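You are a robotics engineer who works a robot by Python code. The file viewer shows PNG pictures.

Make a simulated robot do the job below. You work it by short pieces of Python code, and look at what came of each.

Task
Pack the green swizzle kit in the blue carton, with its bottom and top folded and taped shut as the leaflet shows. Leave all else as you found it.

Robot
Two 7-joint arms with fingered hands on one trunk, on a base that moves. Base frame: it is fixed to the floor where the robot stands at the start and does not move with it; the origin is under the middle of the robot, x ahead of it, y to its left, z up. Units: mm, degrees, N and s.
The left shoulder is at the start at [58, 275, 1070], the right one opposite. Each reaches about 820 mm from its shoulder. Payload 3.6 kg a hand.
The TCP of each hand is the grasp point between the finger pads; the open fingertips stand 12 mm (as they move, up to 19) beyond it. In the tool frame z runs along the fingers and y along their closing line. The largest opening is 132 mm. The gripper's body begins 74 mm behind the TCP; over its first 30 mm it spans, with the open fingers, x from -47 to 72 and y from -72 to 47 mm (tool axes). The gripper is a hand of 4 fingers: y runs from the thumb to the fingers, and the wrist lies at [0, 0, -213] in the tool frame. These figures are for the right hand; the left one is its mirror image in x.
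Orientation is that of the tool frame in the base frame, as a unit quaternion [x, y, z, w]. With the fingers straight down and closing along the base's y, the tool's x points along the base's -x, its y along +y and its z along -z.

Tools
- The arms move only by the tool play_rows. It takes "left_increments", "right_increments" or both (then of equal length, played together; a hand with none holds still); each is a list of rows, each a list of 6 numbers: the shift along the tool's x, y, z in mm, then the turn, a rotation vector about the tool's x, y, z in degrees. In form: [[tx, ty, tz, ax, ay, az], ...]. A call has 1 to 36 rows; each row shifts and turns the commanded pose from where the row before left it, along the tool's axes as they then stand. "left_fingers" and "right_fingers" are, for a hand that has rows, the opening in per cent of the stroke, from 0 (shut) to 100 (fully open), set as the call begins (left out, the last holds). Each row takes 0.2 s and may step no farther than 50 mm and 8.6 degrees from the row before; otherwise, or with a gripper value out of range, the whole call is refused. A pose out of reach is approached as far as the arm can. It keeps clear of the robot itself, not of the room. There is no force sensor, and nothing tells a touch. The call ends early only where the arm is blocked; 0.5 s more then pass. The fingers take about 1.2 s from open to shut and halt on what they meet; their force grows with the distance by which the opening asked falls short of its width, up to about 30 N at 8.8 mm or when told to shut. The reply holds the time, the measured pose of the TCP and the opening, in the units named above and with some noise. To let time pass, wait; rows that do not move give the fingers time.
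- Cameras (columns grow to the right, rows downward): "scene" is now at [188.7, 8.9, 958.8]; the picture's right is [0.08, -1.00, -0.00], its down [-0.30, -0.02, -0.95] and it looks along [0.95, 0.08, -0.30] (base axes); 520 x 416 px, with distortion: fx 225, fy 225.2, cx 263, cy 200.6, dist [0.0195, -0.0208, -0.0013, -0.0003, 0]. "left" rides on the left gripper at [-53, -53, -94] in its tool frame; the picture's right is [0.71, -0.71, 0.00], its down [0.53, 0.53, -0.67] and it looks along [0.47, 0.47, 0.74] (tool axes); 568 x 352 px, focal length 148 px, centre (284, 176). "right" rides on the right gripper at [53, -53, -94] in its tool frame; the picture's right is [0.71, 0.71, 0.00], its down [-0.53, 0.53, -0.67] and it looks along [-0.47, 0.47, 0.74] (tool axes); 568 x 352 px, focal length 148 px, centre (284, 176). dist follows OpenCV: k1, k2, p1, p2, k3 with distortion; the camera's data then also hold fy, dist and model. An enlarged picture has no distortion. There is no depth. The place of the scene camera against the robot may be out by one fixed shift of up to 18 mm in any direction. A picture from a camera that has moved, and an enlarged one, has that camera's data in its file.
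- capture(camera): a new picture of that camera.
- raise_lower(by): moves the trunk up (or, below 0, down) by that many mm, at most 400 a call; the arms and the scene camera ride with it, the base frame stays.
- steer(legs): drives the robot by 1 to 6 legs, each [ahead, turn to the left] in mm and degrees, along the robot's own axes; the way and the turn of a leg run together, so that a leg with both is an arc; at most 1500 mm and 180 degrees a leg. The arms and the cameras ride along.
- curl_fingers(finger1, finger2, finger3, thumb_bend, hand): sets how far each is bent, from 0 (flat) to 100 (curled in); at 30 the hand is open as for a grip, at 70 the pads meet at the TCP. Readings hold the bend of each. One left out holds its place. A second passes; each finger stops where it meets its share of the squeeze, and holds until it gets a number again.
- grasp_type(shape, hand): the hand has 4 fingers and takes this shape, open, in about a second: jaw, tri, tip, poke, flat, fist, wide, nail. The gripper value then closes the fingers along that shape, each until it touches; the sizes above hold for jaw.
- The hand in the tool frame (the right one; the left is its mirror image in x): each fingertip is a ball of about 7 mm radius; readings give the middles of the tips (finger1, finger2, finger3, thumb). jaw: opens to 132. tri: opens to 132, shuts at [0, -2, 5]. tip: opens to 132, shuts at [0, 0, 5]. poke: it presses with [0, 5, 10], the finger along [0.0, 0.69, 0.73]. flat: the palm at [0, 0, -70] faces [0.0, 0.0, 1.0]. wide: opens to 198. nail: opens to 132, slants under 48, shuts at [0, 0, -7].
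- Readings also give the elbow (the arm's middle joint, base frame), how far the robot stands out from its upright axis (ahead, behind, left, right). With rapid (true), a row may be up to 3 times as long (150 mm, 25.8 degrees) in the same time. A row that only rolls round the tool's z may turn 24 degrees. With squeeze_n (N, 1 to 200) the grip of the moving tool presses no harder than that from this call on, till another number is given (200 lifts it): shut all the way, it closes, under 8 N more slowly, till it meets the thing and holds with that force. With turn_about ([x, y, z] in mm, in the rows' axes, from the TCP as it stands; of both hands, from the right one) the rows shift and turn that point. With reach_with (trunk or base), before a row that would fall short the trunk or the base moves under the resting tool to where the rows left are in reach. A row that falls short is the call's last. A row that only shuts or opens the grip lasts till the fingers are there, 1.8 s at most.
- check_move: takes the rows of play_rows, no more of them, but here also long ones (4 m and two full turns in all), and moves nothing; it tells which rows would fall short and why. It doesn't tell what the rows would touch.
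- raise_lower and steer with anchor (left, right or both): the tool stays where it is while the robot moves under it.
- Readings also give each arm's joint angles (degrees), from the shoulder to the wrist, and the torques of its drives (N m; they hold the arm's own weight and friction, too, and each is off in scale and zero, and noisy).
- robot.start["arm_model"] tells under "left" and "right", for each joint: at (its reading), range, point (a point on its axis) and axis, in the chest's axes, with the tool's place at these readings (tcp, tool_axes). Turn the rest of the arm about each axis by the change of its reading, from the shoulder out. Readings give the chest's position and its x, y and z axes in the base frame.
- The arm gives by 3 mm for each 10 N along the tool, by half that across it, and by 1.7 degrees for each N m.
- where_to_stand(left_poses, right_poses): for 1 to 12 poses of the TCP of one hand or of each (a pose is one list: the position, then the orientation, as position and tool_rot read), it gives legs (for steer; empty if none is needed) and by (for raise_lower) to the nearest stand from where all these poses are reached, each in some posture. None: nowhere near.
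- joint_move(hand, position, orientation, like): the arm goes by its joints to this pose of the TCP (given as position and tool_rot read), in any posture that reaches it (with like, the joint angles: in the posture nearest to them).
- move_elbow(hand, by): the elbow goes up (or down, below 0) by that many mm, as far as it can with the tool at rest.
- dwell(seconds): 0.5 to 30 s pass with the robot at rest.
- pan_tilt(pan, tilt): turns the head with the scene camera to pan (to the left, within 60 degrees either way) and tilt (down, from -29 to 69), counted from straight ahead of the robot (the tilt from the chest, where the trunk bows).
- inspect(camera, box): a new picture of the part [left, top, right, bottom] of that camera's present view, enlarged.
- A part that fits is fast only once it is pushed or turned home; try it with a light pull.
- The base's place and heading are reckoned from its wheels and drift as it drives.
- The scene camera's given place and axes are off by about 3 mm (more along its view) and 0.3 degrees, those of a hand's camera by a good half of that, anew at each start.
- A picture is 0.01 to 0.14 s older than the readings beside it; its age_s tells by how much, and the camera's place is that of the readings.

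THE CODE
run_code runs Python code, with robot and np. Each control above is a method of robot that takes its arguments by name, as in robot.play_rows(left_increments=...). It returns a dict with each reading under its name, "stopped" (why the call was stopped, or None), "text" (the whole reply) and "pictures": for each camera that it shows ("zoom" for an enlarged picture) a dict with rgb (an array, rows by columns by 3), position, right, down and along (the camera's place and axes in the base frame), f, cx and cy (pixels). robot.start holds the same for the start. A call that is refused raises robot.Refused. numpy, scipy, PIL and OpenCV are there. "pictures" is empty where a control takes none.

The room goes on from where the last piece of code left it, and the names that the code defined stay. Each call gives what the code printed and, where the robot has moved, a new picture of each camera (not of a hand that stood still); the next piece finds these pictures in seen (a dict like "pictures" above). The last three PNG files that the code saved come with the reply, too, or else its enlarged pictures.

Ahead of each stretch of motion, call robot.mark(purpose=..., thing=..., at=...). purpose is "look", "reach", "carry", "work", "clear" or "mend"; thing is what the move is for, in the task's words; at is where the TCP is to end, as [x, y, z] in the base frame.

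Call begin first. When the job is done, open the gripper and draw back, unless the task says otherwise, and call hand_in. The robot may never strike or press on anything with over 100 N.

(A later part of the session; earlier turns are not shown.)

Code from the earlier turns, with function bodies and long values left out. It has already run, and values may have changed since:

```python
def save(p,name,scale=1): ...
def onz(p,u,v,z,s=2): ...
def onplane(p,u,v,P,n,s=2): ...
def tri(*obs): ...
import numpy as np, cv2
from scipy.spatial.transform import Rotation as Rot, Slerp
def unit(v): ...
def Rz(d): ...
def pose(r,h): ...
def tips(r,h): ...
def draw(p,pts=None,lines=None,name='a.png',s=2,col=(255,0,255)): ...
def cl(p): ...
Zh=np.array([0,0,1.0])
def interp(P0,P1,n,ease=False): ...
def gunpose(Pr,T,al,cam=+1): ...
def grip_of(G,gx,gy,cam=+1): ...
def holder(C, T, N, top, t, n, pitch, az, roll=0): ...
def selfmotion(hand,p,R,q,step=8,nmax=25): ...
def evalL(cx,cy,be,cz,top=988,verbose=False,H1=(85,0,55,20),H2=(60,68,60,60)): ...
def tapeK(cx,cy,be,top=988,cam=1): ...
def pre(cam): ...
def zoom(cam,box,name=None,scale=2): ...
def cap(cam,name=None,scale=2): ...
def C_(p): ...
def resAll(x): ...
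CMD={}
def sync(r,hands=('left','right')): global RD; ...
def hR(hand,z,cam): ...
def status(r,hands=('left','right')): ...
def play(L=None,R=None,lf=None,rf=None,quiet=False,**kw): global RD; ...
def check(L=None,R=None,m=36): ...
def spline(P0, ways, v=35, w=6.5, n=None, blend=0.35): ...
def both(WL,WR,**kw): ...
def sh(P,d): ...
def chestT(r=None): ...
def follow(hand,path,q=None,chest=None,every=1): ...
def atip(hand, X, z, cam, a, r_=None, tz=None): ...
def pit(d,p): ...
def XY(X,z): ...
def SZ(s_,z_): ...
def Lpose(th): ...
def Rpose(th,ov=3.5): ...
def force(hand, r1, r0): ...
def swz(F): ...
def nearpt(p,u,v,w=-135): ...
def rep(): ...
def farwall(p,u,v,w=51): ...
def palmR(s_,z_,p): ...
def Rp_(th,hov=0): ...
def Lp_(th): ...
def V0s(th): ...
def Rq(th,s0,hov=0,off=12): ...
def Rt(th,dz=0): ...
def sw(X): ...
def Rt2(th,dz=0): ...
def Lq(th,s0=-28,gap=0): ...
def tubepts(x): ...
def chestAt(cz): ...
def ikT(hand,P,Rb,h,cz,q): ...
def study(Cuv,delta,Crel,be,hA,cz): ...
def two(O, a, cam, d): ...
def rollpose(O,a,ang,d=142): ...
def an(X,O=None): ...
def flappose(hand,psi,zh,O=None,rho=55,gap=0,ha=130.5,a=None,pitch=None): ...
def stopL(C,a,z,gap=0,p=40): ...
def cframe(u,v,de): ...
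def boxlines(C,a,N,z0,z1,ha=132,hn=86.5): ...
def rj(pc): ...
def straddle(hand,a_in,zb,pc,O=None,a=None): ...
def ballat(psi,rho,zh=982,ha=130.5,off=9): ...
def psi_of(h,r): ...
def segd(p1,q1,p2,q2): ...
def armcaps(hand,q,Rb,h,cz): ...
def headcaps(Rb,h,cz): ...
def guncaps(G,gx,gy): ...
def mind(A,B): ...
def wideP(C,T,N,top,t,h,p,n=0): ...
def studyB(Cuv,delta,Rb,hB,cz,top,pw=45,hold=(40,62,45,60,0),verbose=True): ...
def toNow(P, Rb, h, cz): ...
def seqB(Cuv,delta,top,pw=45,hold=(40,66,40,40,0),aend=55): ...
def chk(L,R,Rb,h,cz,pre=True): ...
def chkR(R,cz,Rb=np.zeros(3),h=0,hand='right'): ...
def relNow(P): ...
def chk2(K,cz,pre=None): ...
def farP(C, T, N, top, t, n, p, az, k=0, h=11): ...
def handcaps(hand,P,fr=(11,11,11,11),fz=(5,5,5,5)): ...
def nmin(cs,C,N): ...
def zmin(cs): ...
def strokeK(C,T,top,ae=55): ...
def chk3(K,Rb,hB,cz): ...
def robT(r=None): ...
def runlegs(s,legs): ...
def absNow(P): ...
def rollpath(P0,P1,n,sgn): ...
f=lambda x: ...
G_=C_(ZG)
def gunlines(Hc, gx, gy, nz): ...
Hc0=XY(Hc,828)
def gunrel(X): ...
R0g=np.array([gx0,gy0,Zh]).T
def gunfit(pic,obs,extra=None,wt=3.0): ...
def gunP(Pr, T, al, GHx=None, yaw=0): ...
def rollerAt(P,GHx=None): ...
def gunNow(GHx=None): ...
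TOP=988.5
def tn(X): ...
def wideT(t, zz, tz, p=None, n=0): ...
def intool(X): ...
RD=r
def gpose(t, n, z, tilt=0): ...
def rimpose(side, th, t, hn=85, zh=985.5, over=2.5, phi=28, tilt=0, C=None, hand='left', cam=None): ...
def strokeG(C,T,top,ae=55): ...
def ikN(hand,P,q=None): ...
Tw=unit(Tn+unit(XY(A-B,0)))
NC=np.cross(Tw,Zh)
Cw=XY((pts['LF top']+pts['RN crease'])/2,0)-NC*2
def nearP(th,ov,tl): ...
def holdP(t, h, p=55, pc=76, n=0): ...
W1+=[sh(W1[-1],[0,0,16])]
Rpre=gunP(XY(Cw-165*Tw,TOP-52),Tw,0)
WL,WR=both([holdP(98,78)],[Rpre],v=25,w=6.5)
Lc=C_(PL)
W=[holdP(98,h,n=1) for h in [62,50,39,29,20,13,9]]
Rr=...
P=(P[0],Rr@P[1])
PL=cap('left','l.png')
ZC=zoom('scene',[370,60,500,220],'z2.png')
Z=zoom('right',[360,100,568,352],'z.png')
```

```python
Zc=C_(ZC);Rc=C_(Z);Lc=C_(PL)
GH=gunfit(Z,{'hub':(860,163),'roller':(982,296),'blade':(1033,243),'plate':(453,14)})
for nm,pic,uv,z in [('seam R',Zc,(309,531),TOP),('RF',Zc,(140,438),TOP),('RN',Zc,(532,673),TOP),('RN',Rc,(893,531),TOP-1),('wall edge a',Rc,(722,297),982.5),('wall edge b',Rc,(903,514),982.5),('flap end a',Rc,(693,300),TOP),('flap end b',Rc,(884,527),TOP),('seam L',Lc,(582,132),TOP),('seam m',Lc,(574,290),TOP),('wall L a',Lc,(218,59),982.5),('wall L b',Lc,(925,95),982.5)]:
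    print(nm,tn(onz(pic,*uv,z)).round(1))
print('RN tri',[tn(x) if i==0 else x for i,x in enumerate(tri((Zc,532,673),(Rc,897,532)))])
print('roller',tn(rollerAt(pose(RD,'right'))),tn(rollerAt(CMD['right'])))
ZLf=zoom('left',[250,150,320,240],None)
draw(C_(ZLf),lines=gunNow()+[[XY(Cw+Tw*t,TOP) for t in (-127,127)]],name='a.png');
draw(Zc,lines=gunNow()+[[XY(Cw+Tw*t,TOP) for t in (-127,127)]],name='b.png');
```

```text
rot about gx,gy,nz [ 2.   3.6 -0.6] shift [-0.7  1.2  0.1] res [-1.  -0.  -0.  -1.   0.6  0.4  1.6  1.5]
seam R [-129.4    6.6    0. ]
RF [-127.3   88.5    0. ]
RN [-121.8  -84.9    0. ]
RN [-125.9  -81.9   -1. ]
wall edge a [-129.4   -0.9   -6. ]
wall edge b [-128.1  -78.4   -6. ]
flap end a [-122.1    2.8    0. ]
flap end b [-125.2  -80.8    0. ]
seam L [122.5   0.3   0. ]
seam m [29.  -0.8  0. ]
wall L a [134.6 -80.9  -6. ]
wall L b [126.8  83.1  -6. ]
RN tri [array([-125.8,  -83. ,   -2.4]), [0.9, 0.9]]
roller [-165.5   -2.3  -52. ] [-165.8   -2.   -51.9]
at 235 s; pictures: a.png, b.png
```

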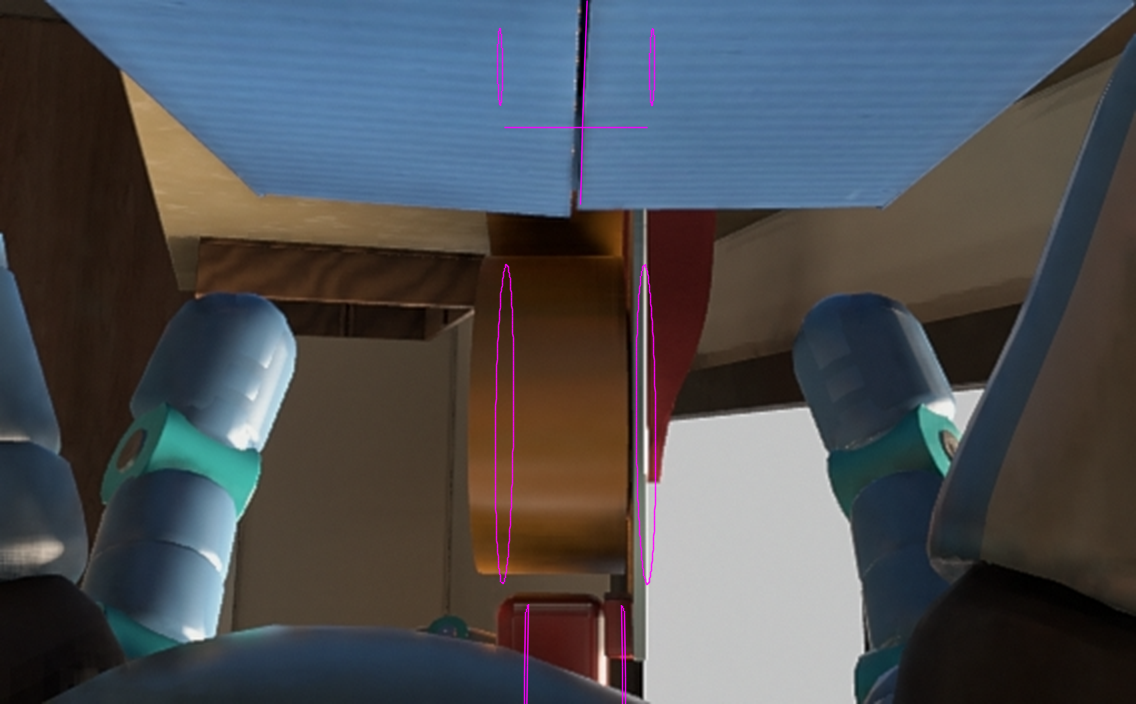

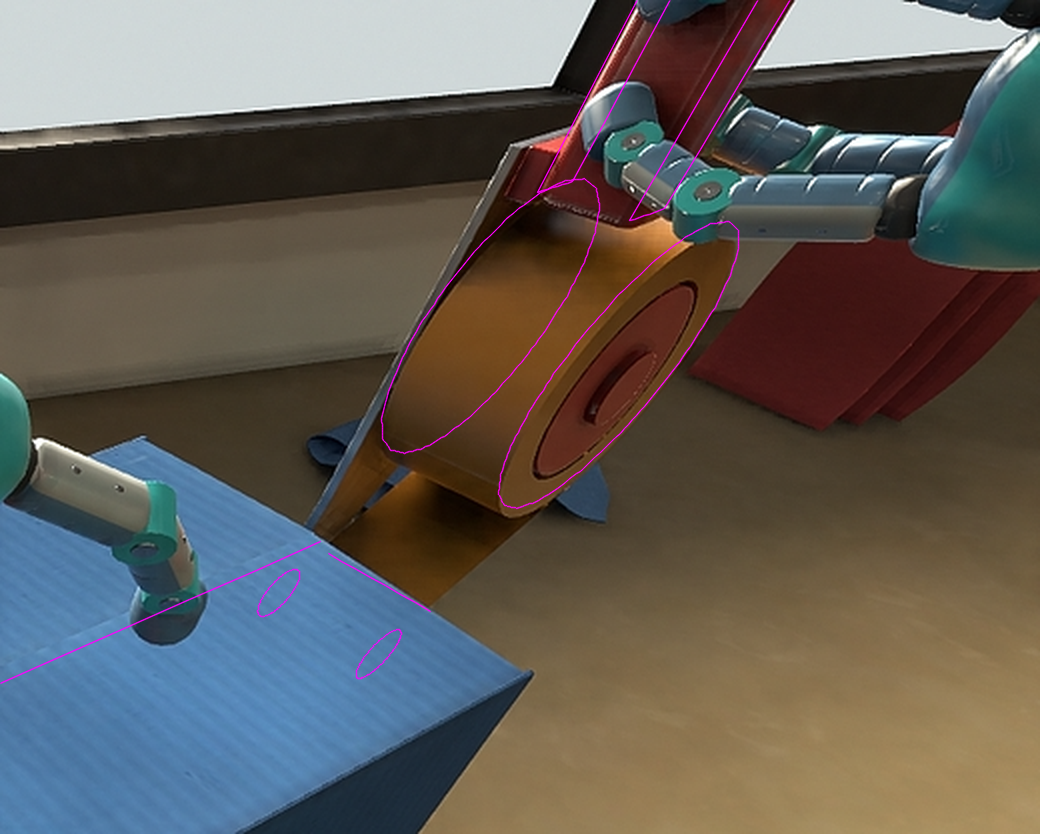

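```python
def nseam(t): return 4.5+t/127.
def gT(t,h,al,dn=0): return gunP(XY(Cw+t*Tw+(nseam(t)+dn)*NC,TOP+h),Tw,al)
def gstat():
    P=pose(RD,'right'); print('roller meas',tn(rollerAt(P)).round(1),'cmd',tn(rollerAt(CMD['right'])).round(1),'bend',RD['right_bend'])
robot.mark(purpose='work',thing='tape on the bottom seam of the blue carton',at=[float(x) for x in gT(-139,-52,0)[0]])
r=play(R=[gT(-154,-54,0),gT(-146,-54,0),gT(-141,-54,0),gT(-137.5,-54,0)]); gstat()
Z=zoom('right',[360,100,568,352],'z.png')
```

```text
t=236.0 stopped=None
 right p=[ 821.1 -231.7 1147. ] err=[-1.1 -1.6 -0.3] rot=[-1.1 -0.7 -0.1] w=27.9 q=[ 20.  43. -25.  88. -58.  16. -32.]
     tq=[10.05, 7.32, 5.2, 5.71, 0.65, 0.27, 0.31]
roller meas [-143.1    1.9  -55. ] cmd [-137.5    3.4  -54. ] bend [62.0, 62.0, 62.0, 62.0]
at 236 s; pictures: scene, right, z.png
```

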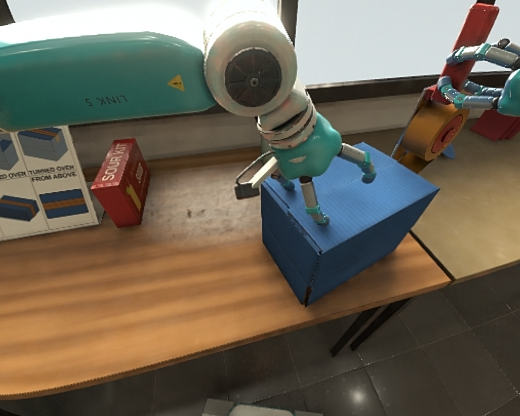

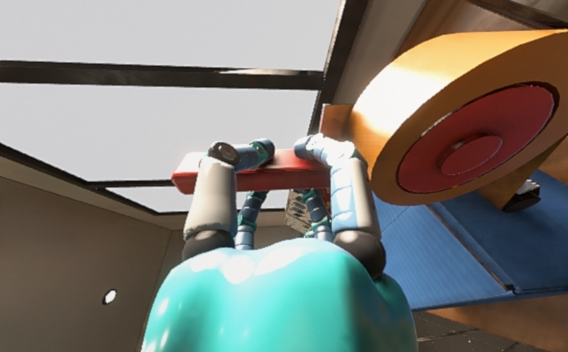

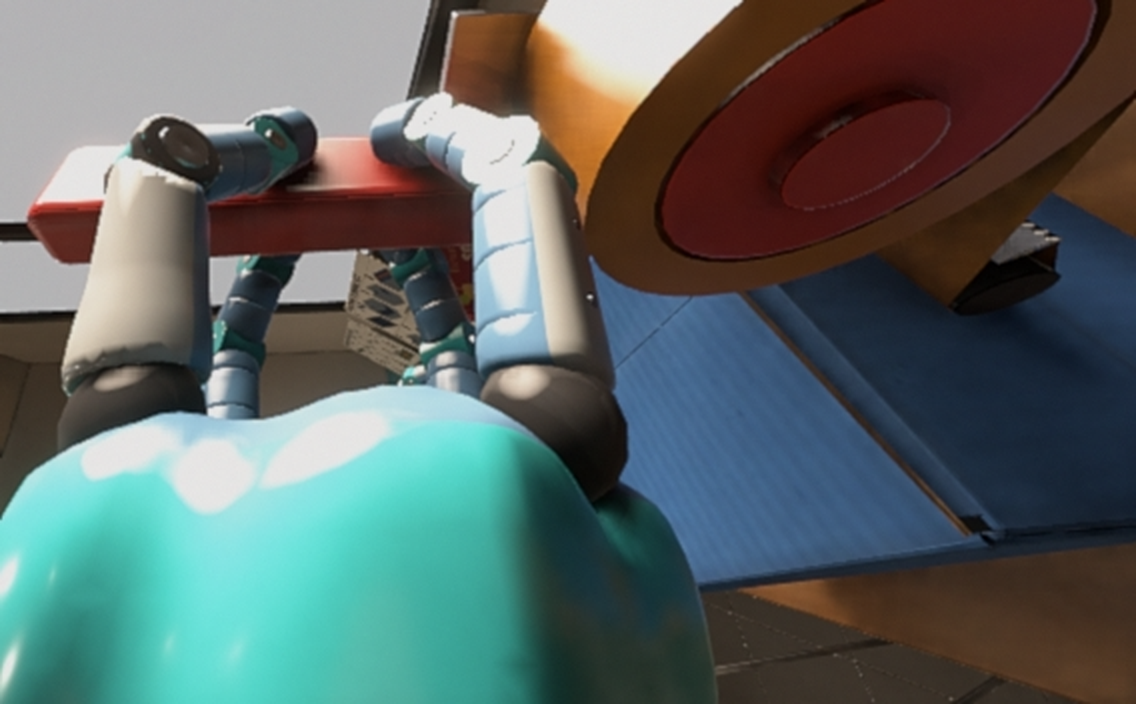

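```python
G1=gunfit(Z,{'hub':(866,153),'roller':(1006,292),'blade':(1060,238),'plate':(454,11)}); print(tn(rollerAt(pose(RD,'right'),G1)))
r=play(R=[gT(-137.5,h,0) for h in [-46,-36,-26,-16,-8]]); gstat()
Z=zoom('right',[360,100,568,352],'z.png'); Z2=zoom('right',[470,160,568,250],'z2.png')
```

```text
rot about gx,gy,nz [1.1 3.3 0.3] shift [-1.1  0.9 -1.2] res [ 1.3  0.1  0.1 -0.4 -0.4 -0.1  0.1  2.2]
[-146.3    1.6  -55. ]
t=237.5 stopped=None
 right p=[ 820.5 -230.6 1193.3] err=[-1.7 -0.5  0. ] rot=[-1.1 -0.6  0. ] w=28.1 q=[ 25.  53. -32.  95. -58.   9. -22.]
     tq=[11.03, 9.19, 5.99, 4.9, 0.53, 0.04, 0.33]
roller meas [-141.8    1.4   -8.7] cmd [-137.5    3.4   -8. ] bend [62.0, 62.0, 62.0, 62.0]
at 238 s; pictures: scene, right, z.png, z2.png
```

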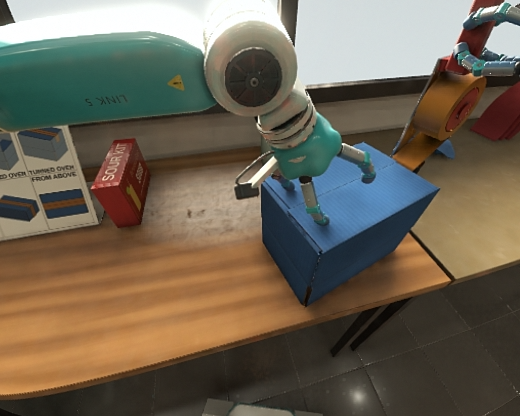

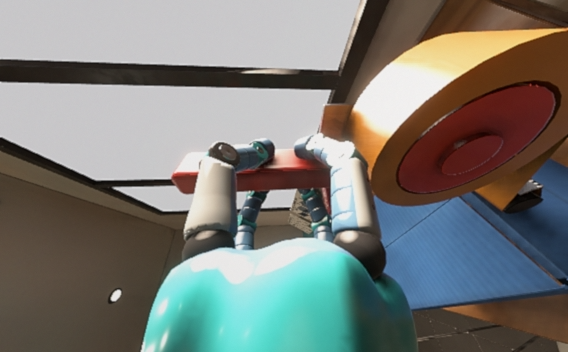

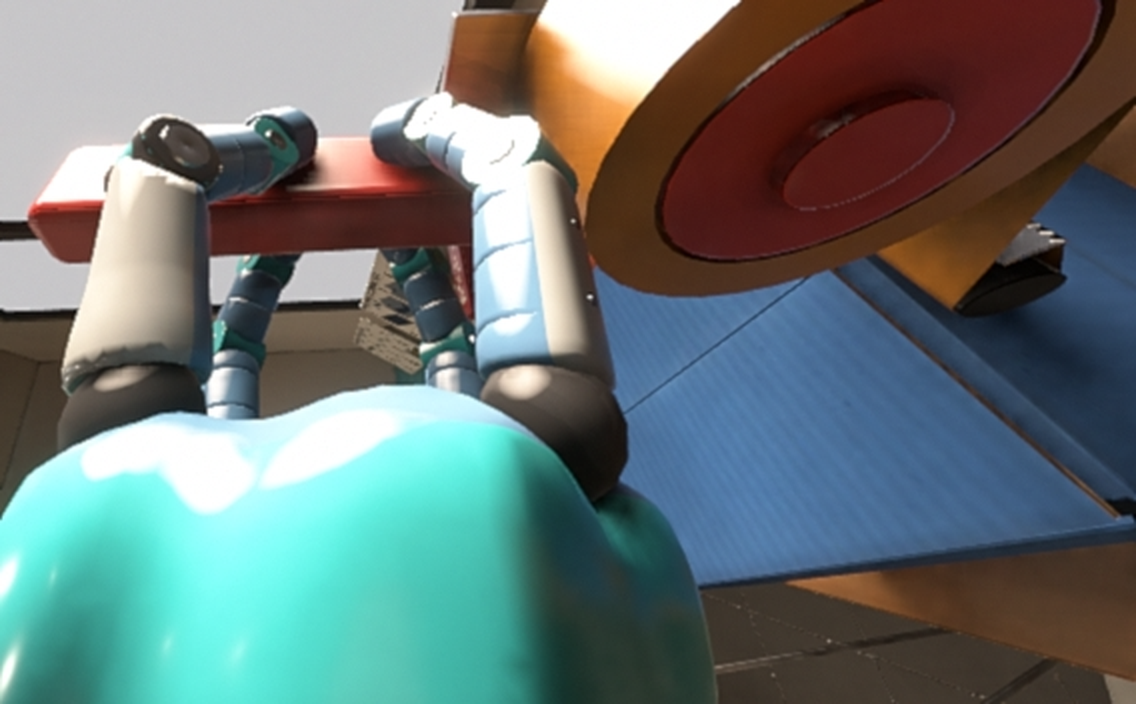

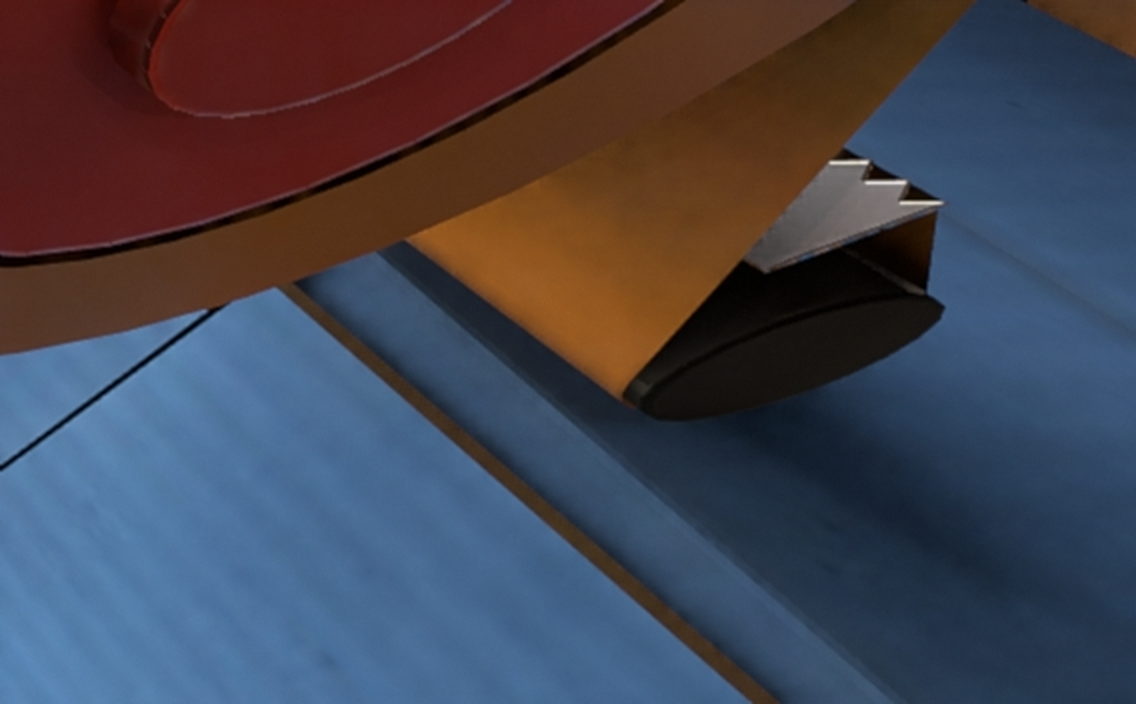

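```python
G1=gunfit(Z,{'hub':(869,153),'roller':(1012,293),'blade':(1065,240),'plate':(454,11)}); print(tn(rollerAt(pose(RD,'right'),G1)))
w=lambda t,n,h:XY(Cw+t*Tw+n*NC,TOP+h)
rect=[[w(-131,-22,-55),w(-131,26,-55),w(-131,26,-9),w(-131,-22,-9),w(-131,-22,-55)],[w(-131,-84,-6),w(-131,84,-6)],[w(-131,-84,-104),w(-131,84,-104)],[w(-127,3,0),w(127,5,0)]]
draw(C_(Z2),lines=rect+gunNow(G1),name='a.png')
ZC=zoom('scene',[370,110,450,190],None); draw(C_(ZC),lines=rect+gunNow(G1),name='b.png'); save(ZC,'c.png',2)
```

```text
rot about gx,gy,nz [1.6 2.8 0.7] shift [ 0.1  1.9 -0.2] res [-0.7  0.6 -0.1 -0.3  0.5 -0.5  0.3  1.8]
[-147.6   -1.6  -10. ]
at 238 s; pictures: a.png, b.png, c.png
```

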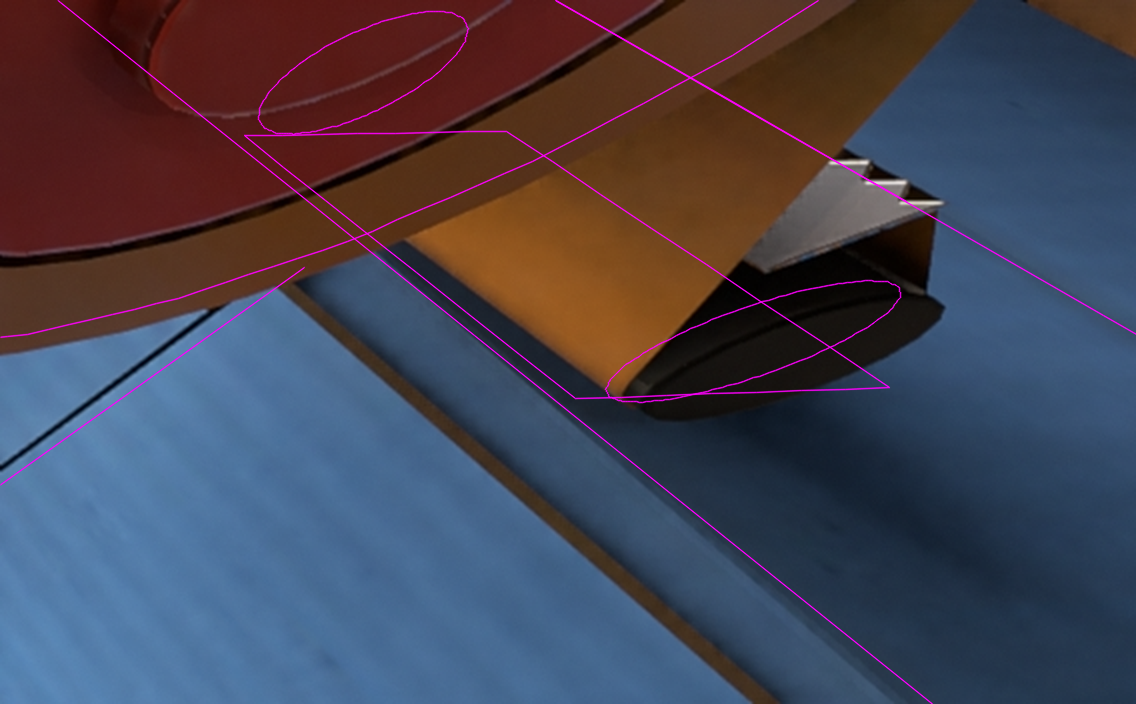

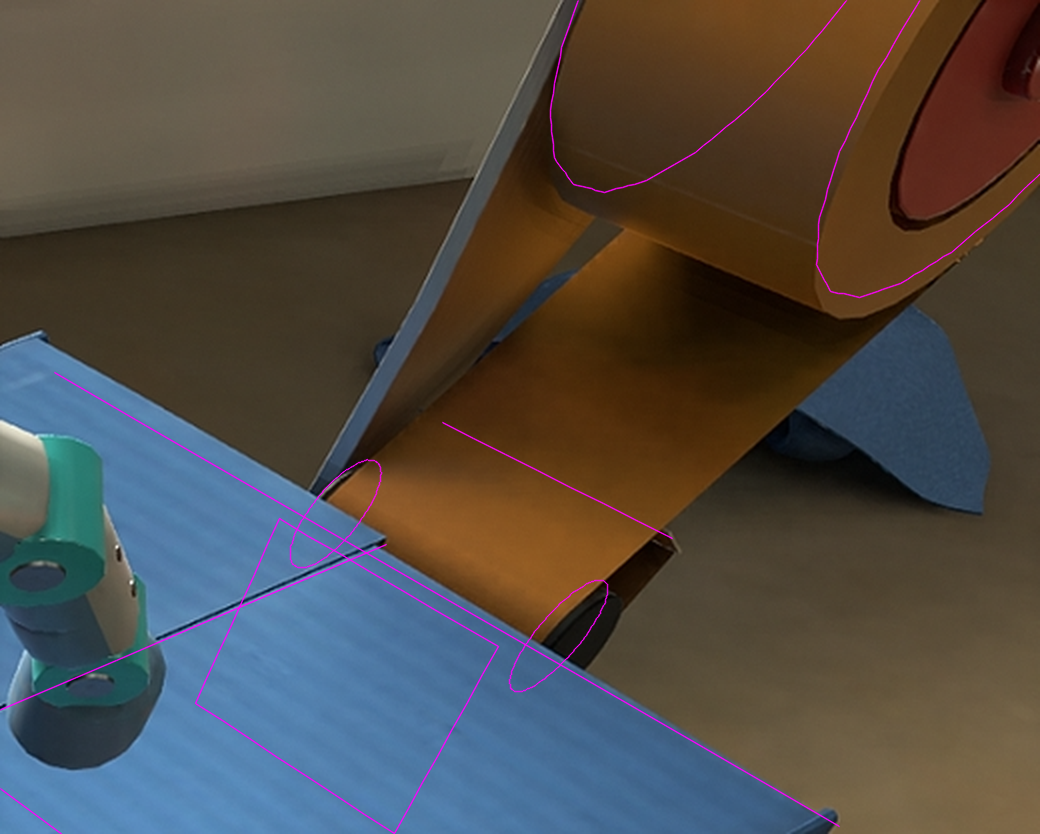

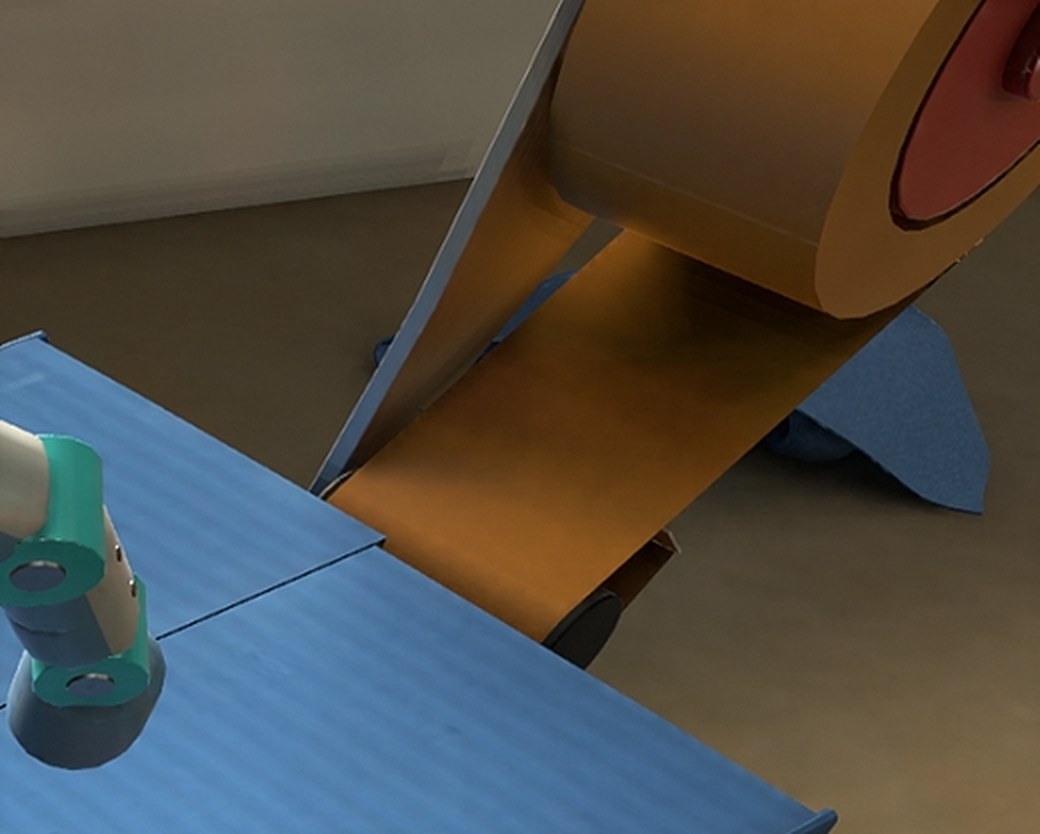

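```python
Rc=C_(Z2)
a=tn(onz(Rc,385,252,982.5));b=tn(onz(Rc,900,700,982.5)); print('wall edge',a,b,np.degrees(np.arctan2(a[0]-b[0],a[1]-b[1])))
a=tn(onz(Rc,300,283,988));b=tn(onz(Rc,775,700,988)); print('flap end',a,b,np.degrees(np.arctan2(a[0]-b[0],a[1]-b[1])))
zz=TOP-10+5
a=tn(onz(Rc,410,243,zz));b=tn(onz(Rc,625,398,zz)); print('roller lead',a,b,np.degrees(np.arctan2(a[0]-b[0],a[1]-b[1])))
p,R=pose(RD,'right'); o,Rg=G1; Rw=R@Rg; Ow=p+R@o
def ingun(pic,uv,nz): return Rw.T@(onplane(pic,*uv,Ow+Rw[:,2]*nz,Rw[:,2])-Ow)
for nm,uv,nz in [('blade base',(765,270),25),('blade tip',(940,203),25),('tab low',(925,293),24),('tab top',(936,210),24),('roller face a',(640,405),27),('roller face b',(942,308),27),('roller face c',(790,400),27),('roller face d',(790,318),27)]: print(nm,ingun(Rc,uv,nz).round(1))
Zc=C_(ZC)
for nm,uv,nz in [('plate edge a',(310,488),-29),('plate edge b',(563,0),-29),('plate edge c',(430,262),-29),('plate in a',(322,492),-26),('plate in b',(583,0),-26),('plate back',(595,218),-26),('plate back2',(480,350),-26)]: print(nm,ingun(Zc,uv,nz).round(1))
for nm,uv in [('plate r0',(462,558)),('plate r1',(512,470)),('plate r2',(590,335)),('plate r3',(630,292)),('plate l0',(306,508))]:
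    X=onz(G_,*uv,801.5); print(nm,(R0g.T@(X-Hc0)).round(1))
```

```text
wall edge [-132.2    1.4   -6. ] [-129.3  -58.    -6. ] -2.7938727508032177
flap end [-124.7    1.9   -0.5] [-124.1  -55.9   -0.5] -0.5368040115079118
roller lead [-135.6    0.1   -5. ] [-136.7  -25.5   -5. ] 2.487683365247218
blade base [212.5 -17.9  25. ]
blade tip [219.3  -7.7  25. ]
tab low [240.8 -25.   24. ]
tab top [223.3 -10.1  24. ]
roller face a [221.3 -41.4  27. ]
roller face b [236.9 -23.6  27. ]
roller face c [240.7 -41.9  27. ]
roller face d [220.1 -24.2  27. ]
plate edge a [225.3 -37.5 -29. ]
plate edge b [131.6 -21.  -29. ]
plate edge c [179.  -28.3 -29. ]
plate in a [224.3 -38.3 -26. ]
plate in b [130.7 -20.6 -26. ]
plate back [183.1  18.8 -26. ]
plate back2 [204.9  -2.1 -26. ]
plate r0 [ 47.1 -14.4 -26.5]
plate r1 [ 94.9 -19.2 -26.5]
plate r2 [179.5 -28.1 -26.5]
plate r3 [212.4 -36.8 -26.5]
plate l0 [ 47.2  40.8 -26.5]
at 238 s; pictures: none, as the robot has not moved
```

```python
GH=(0.5*(GH[0]+G1[0]),Rot.from_matrix([GH[1],G1[1]]).mean().as_matrix())
def gT(t,h,al,dn=0,yaw=0):
    X=XY(Cw+t*Tw+(nseam(t)+dn)*NC,TOP+h); P=gunP(X,Tw,al)
    return (X+Rz(yaw)@(P[0]-X),Rz(yaw)@P[1])
PLh=CMD['left']; Xc=XY(Cw+98*Tw,TOP)
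Lq=(Xc+Rz(3.2)@(PLh[0]-Xc),Rz(3.2)@PLh[1])
WR=spline(CMD['right'],[gT(-158,-12,-3),gT(-158,-54,-25,yaw=-1.5)],v=18,w=5)
WL=interp(PLh,Lq,len(WR))
check(L=WL,R=WR)
print(ikN('left',Lq)[0].round(),ikN('right',WR[-1])[0].round())
robot.mark(purpose='mend',thing='tape on the bottom seam of the blue carton',at=[float(x) for x in WR[-1][0]])
r=play(L=WL,R=WR); gstat()
Z=zoom('right',[360,100,568,352],'z.png'); Z2=zoom('right',[470,160,568,250],'z2.png'); PL=cap('left','l.png')
```

```text
every row is in reach (8 rows)
[  39.    9.  -52.   88. -150.   67.  149.] [ 31.  36. -15.  52. -42.  41. -31.]
t=240.4 stopped=None
 left p=[ 695.4  -28.  1025.6] err=[-3.7 -0.7  5.8] rot=[-0.1  0.2 -0.5] w=100.1 q=[  50.   16.  -65.   90. -143.   61.  163.]
     tq=[8.51, 3.23, 1.12, 0.43, 0.04, 0.63, 0.08]
 right p=[ 873.1 -323.9 1113.9] err=[-2.1 -0.6 -0.5] rot=[ 0.1 -0.2  0.2] w=27.7 q=[ 31.  36. -15.  53. -42.  41. -31.]
     tq=[12.82, 11.29, 4.6, 4.86, 0.79, 0.29, 0.04]
roller meas [-157.6    1.6  -54.6] cmd [-158.     3.3  -54. ] bend [62.0, 62.0, 62.0, 62.0]
at 240 s; pictures: scene, right, left, z.png, z2.png, l.png
```

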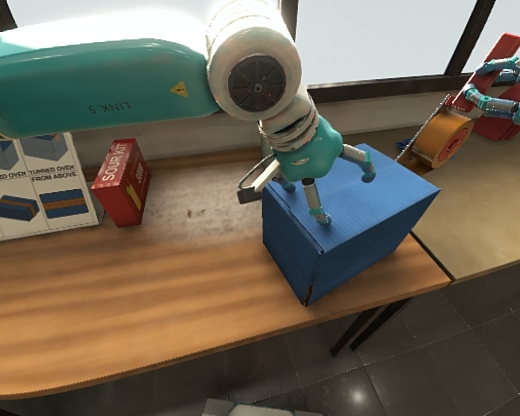

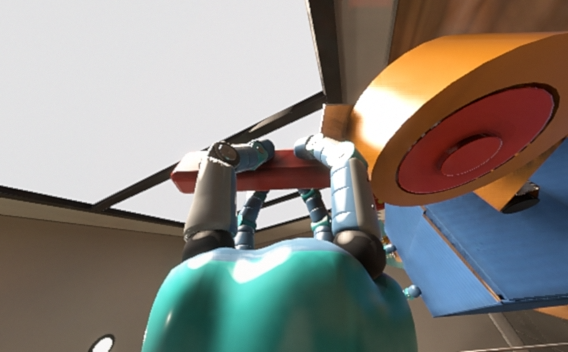

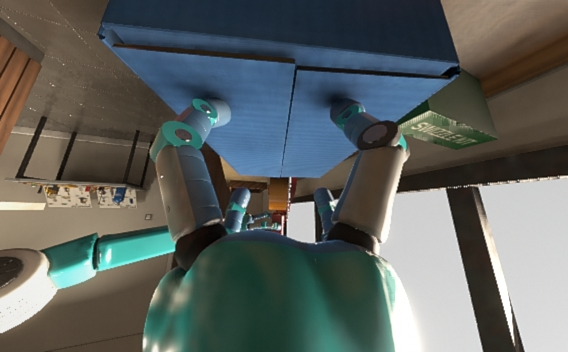

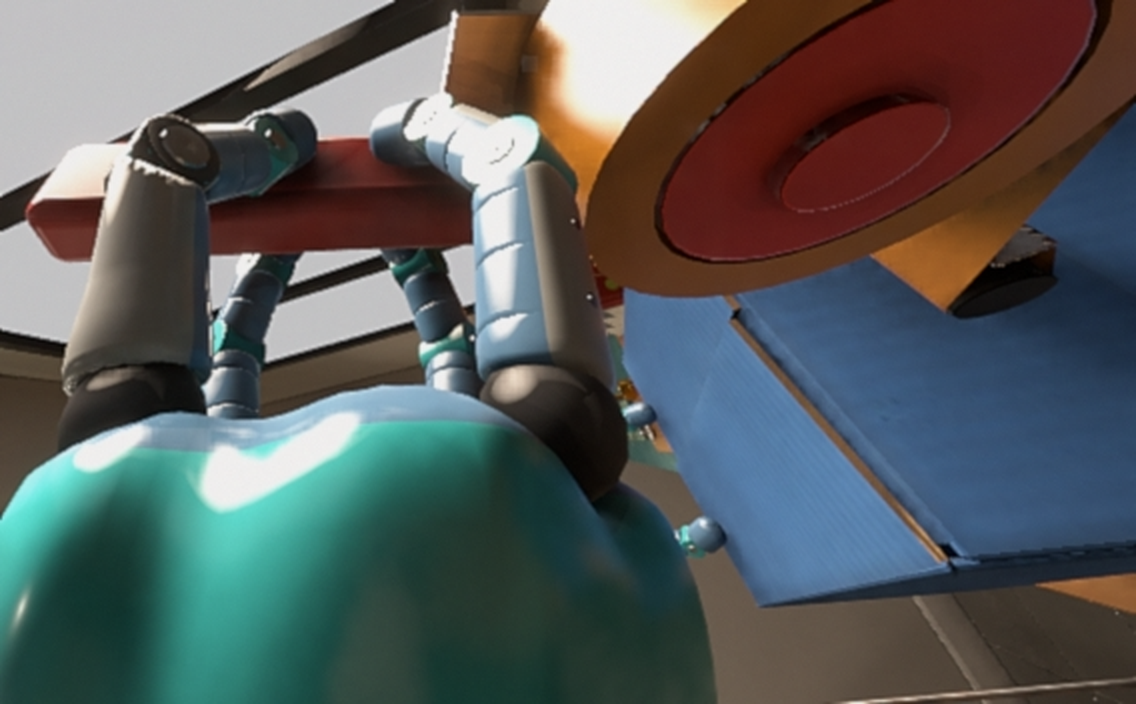

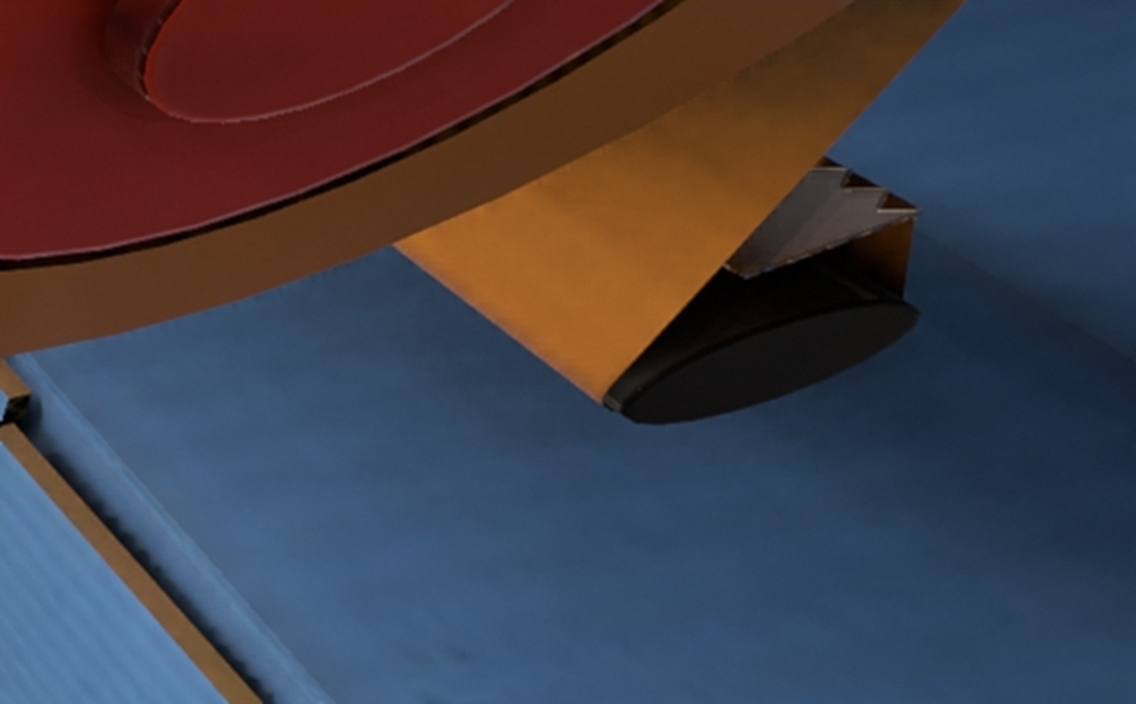

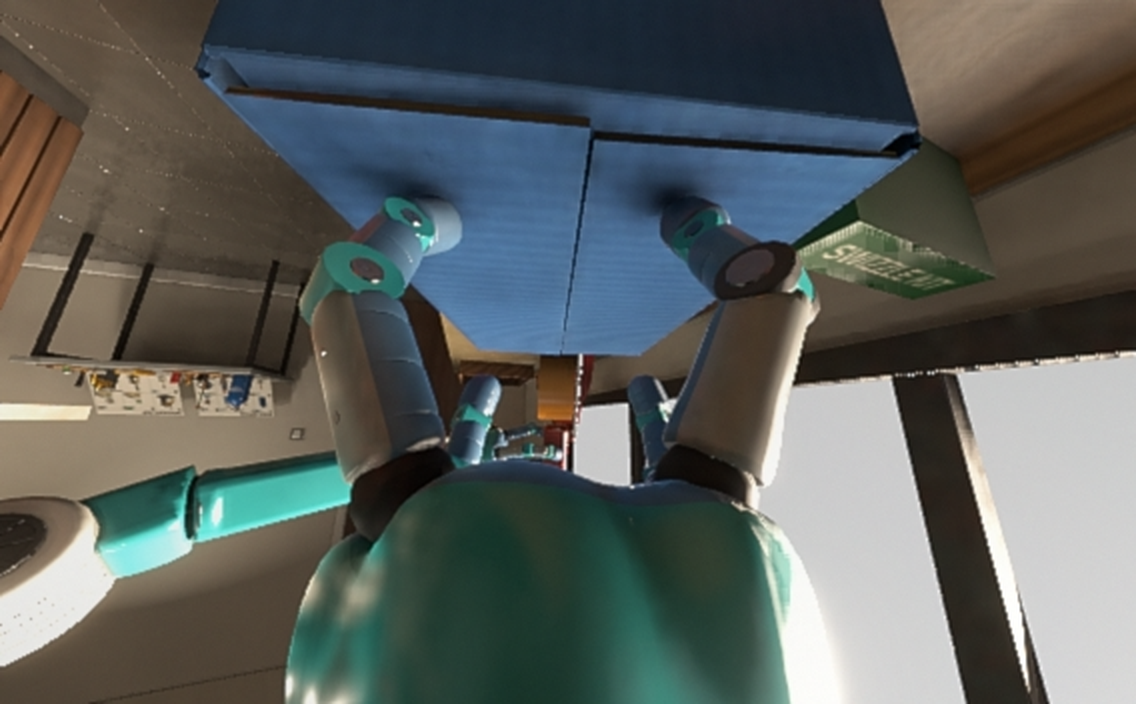

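```python
G1=gunfit(Z,{'hub':(866,155),'roller':(1003,293),'blade':(1056,240),'plate':(454,12)}); GH=G1; print(tn(rollerAt(pose(RD,'right'))))
Rc=C_(Z)
for nm,uv,z in [('seam R',(736,318),TOP),('seam m',(686,420),TOP),('wall a',(745,300),982.5),('wall b',(955,548),982.5),('flap end',(945,562),TOP)]: print(nm,tn(onz(Rc,*uv,z)).round(1))
Rw=pose(RD,'right')[1]@GH[1]; ax=-Rw[:,2]; print('roller axis yaw,tilt',np.degrees(np.arctan2(ax@Tw,ax@NC)),np.degrees(np.arcsin(ax[2])))
Rc2=C_(Z2); zz=TOP-54+1
a=tn(onz(Rc2,395,245,zz));b=tn(onz(Rc2,603,403,zz)); print('roller lead',a,b,np.degrees(np.arctan2(a[0]-b[0],a[1]-b[1])))
```

```text
rot about gx,gy,nz [1.2 3.3 0.3] shift [-1.2  1.  -0.7] res [ 0.3  0.1  0.1 -0.4 -0.  -0.3  1.2  2. ]
[-158.2    2.2  -54.1]
seam R [-128.3    1.5    0. ]
seam m [32.8  9.9  0. ]
wall a [-132.6    6.5   -6. ]
wall b [-126.5  -80.    -6. ]
flap end [-129.1  -83.     0. ]
roller axis yaw,tilt -0.7763934710302814 0.5914879119321066
roller lead [-137.7    9.9  -53. ] [-138.2  -17.9  -53. ] 0.9681619027321566
at 240 s; pictures: none, as the robot has not moved
```

```python
tqR0=np.array(RD['right_joint torques'])
robot.mark(purpose='work',thing='tape on the bottom seam of the blue carton',at=[float(x) for x in gT(-133,-54,-25)[0]])
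r=play(R=[gT(t,-54,-25,1.5,-2.5) for t in (-149,-142,-137,-133)]); gstat(); print(np.array(RD['right_joint torques'])-tqR0)
Z=zoom('right',[360,100,568,352],'z.png'); Z2=zoom('right',[470,160,568,250],'z2.png')
```

```text
t=241.7 stopped=None
 right p=[ 860.5 -305.9 1112.9] err=[-0.7 -3.4 -0.5] rot=[-1.7 -1.1 -0.1] w=28.5 q=[ 26.  37. -16.  63. -43.  33. -29.]
     tq=[11.15, 6.55, 3.29, 6.19, 1.03, 0.94, 0.63]
roller meas [-141.8    3.   -58.5] cmd [-133.    5.  -54.] bend [62.0, 63.0, 62.0, 62.0]
[-1.7 -4.7 -1.3  1.3  0.2  0.6  0.6]
at 242 s; pictures: scene, right, z.png, z2.png
```

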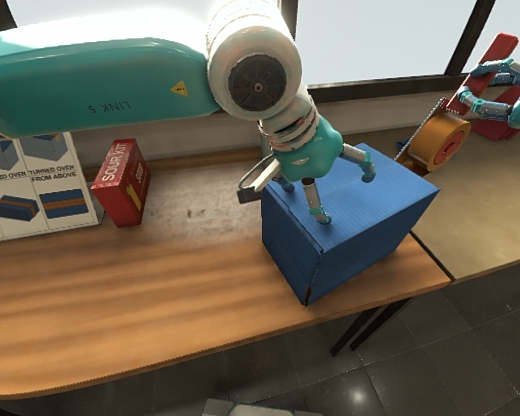

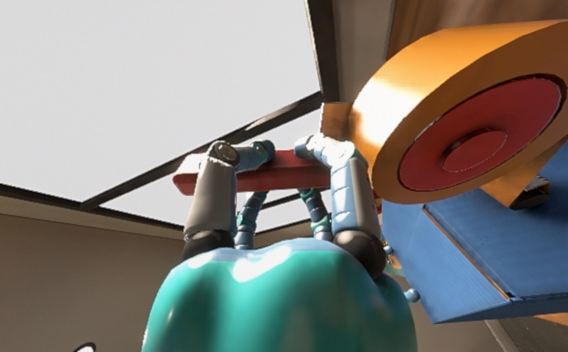

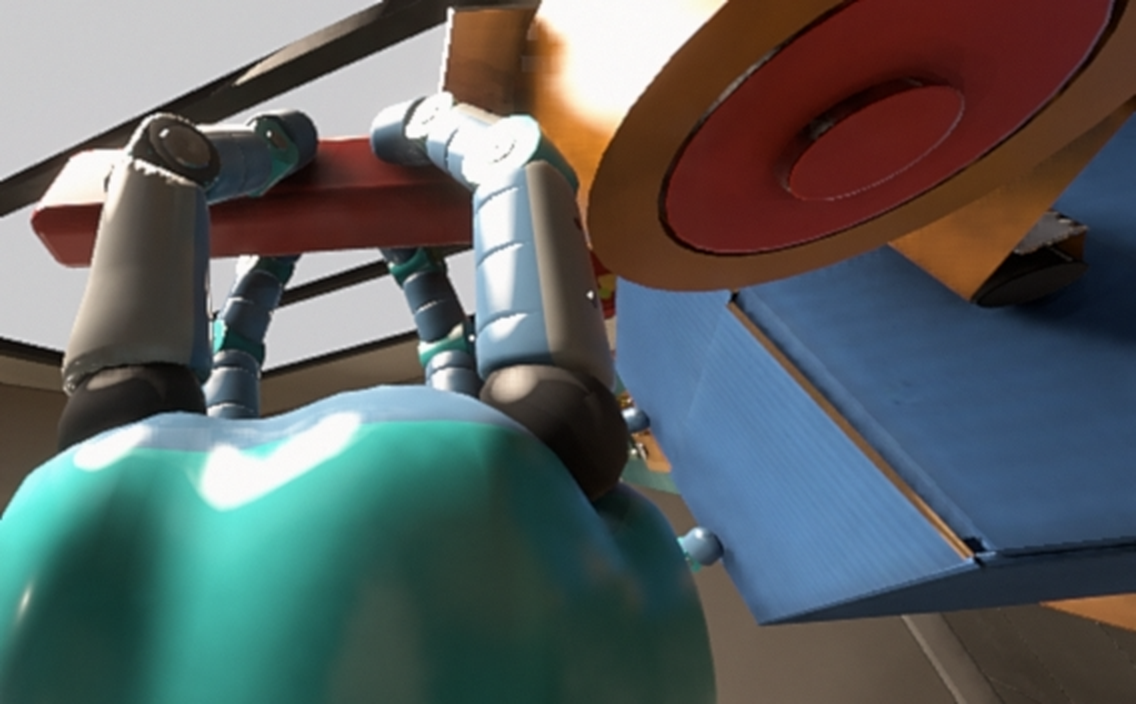

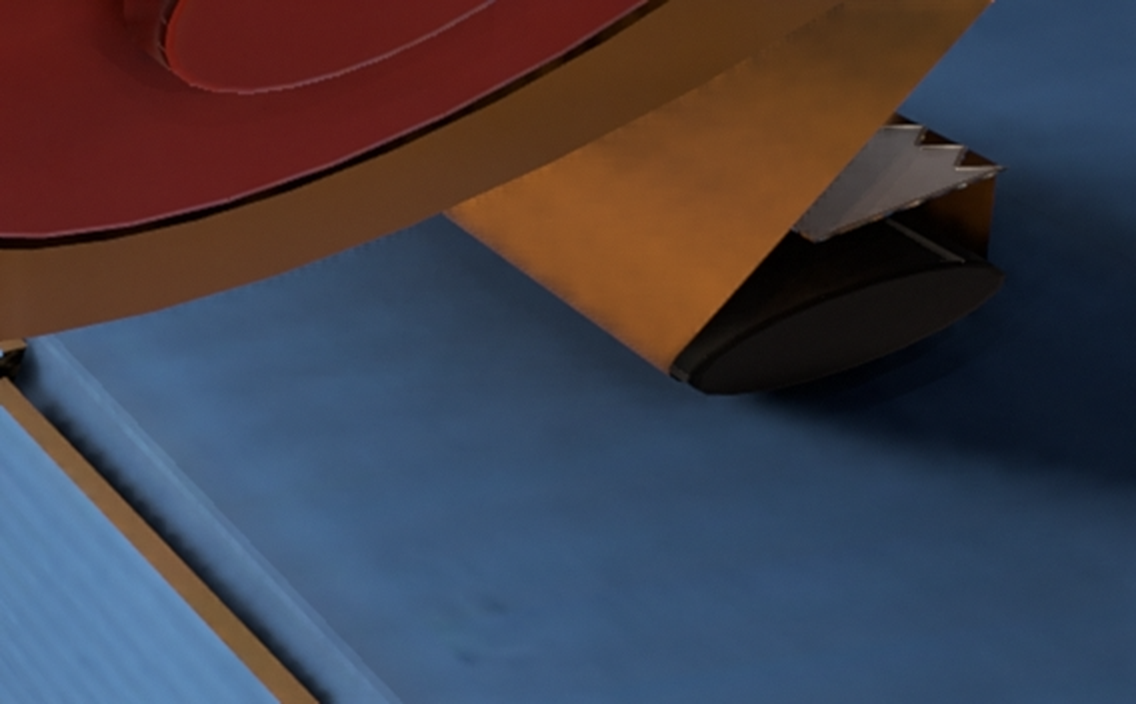

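```python
G1=gunfit(Z,{'hub':(877,142),'roller':(1029,285),'blade':(1089,226),'plate':(450,7)}); print(tn(rollerAt(pose(RD,'right'),G1)))
r=play(R=[gT(-132,h,-25,1.5,-2.5) for h in (-46,-37,-28,-19,-10)]); gstat(); print(np.array(RD['right_joint torques'])-tqR0)
Z=zoom('right',[360,100,568,352],'z.png'); Z2=zoom('right',[470,160,568,250],'z2.png')
```

```text
rot about gx,gy,nz [1.1 2.9 1.6] shift [-2.2  0.3 -1. ] res [ 1.  -0.   1.1 -1.1 -1.2  0.4  1.6  1.7]
[-145.8    1.9  -59.9]
t=243.2 stopped=None
 right p=[ 861.6 -304.3 1158.1] err=[ 0.9 -2.7  0.7] rot=[-1.7 -1.1 -0.2] w=28.5 q=[ 26.  43. -20.  72. -44.  27. -20.]
     tq=[11.84, 7.62, 4.51, 6.2, 1.15, 0.74, 0.69]
roller meas [-141.3    4.9  -13.4] cmd [-132.    5.  -10.] bend [62.0, 63.0, 62.0, 62.0]
[-1.  -3.7 -0.1  1.3  0.4  0.5  0.6]
at 243 s; pictures: scene, right, z.png, z2.png
```

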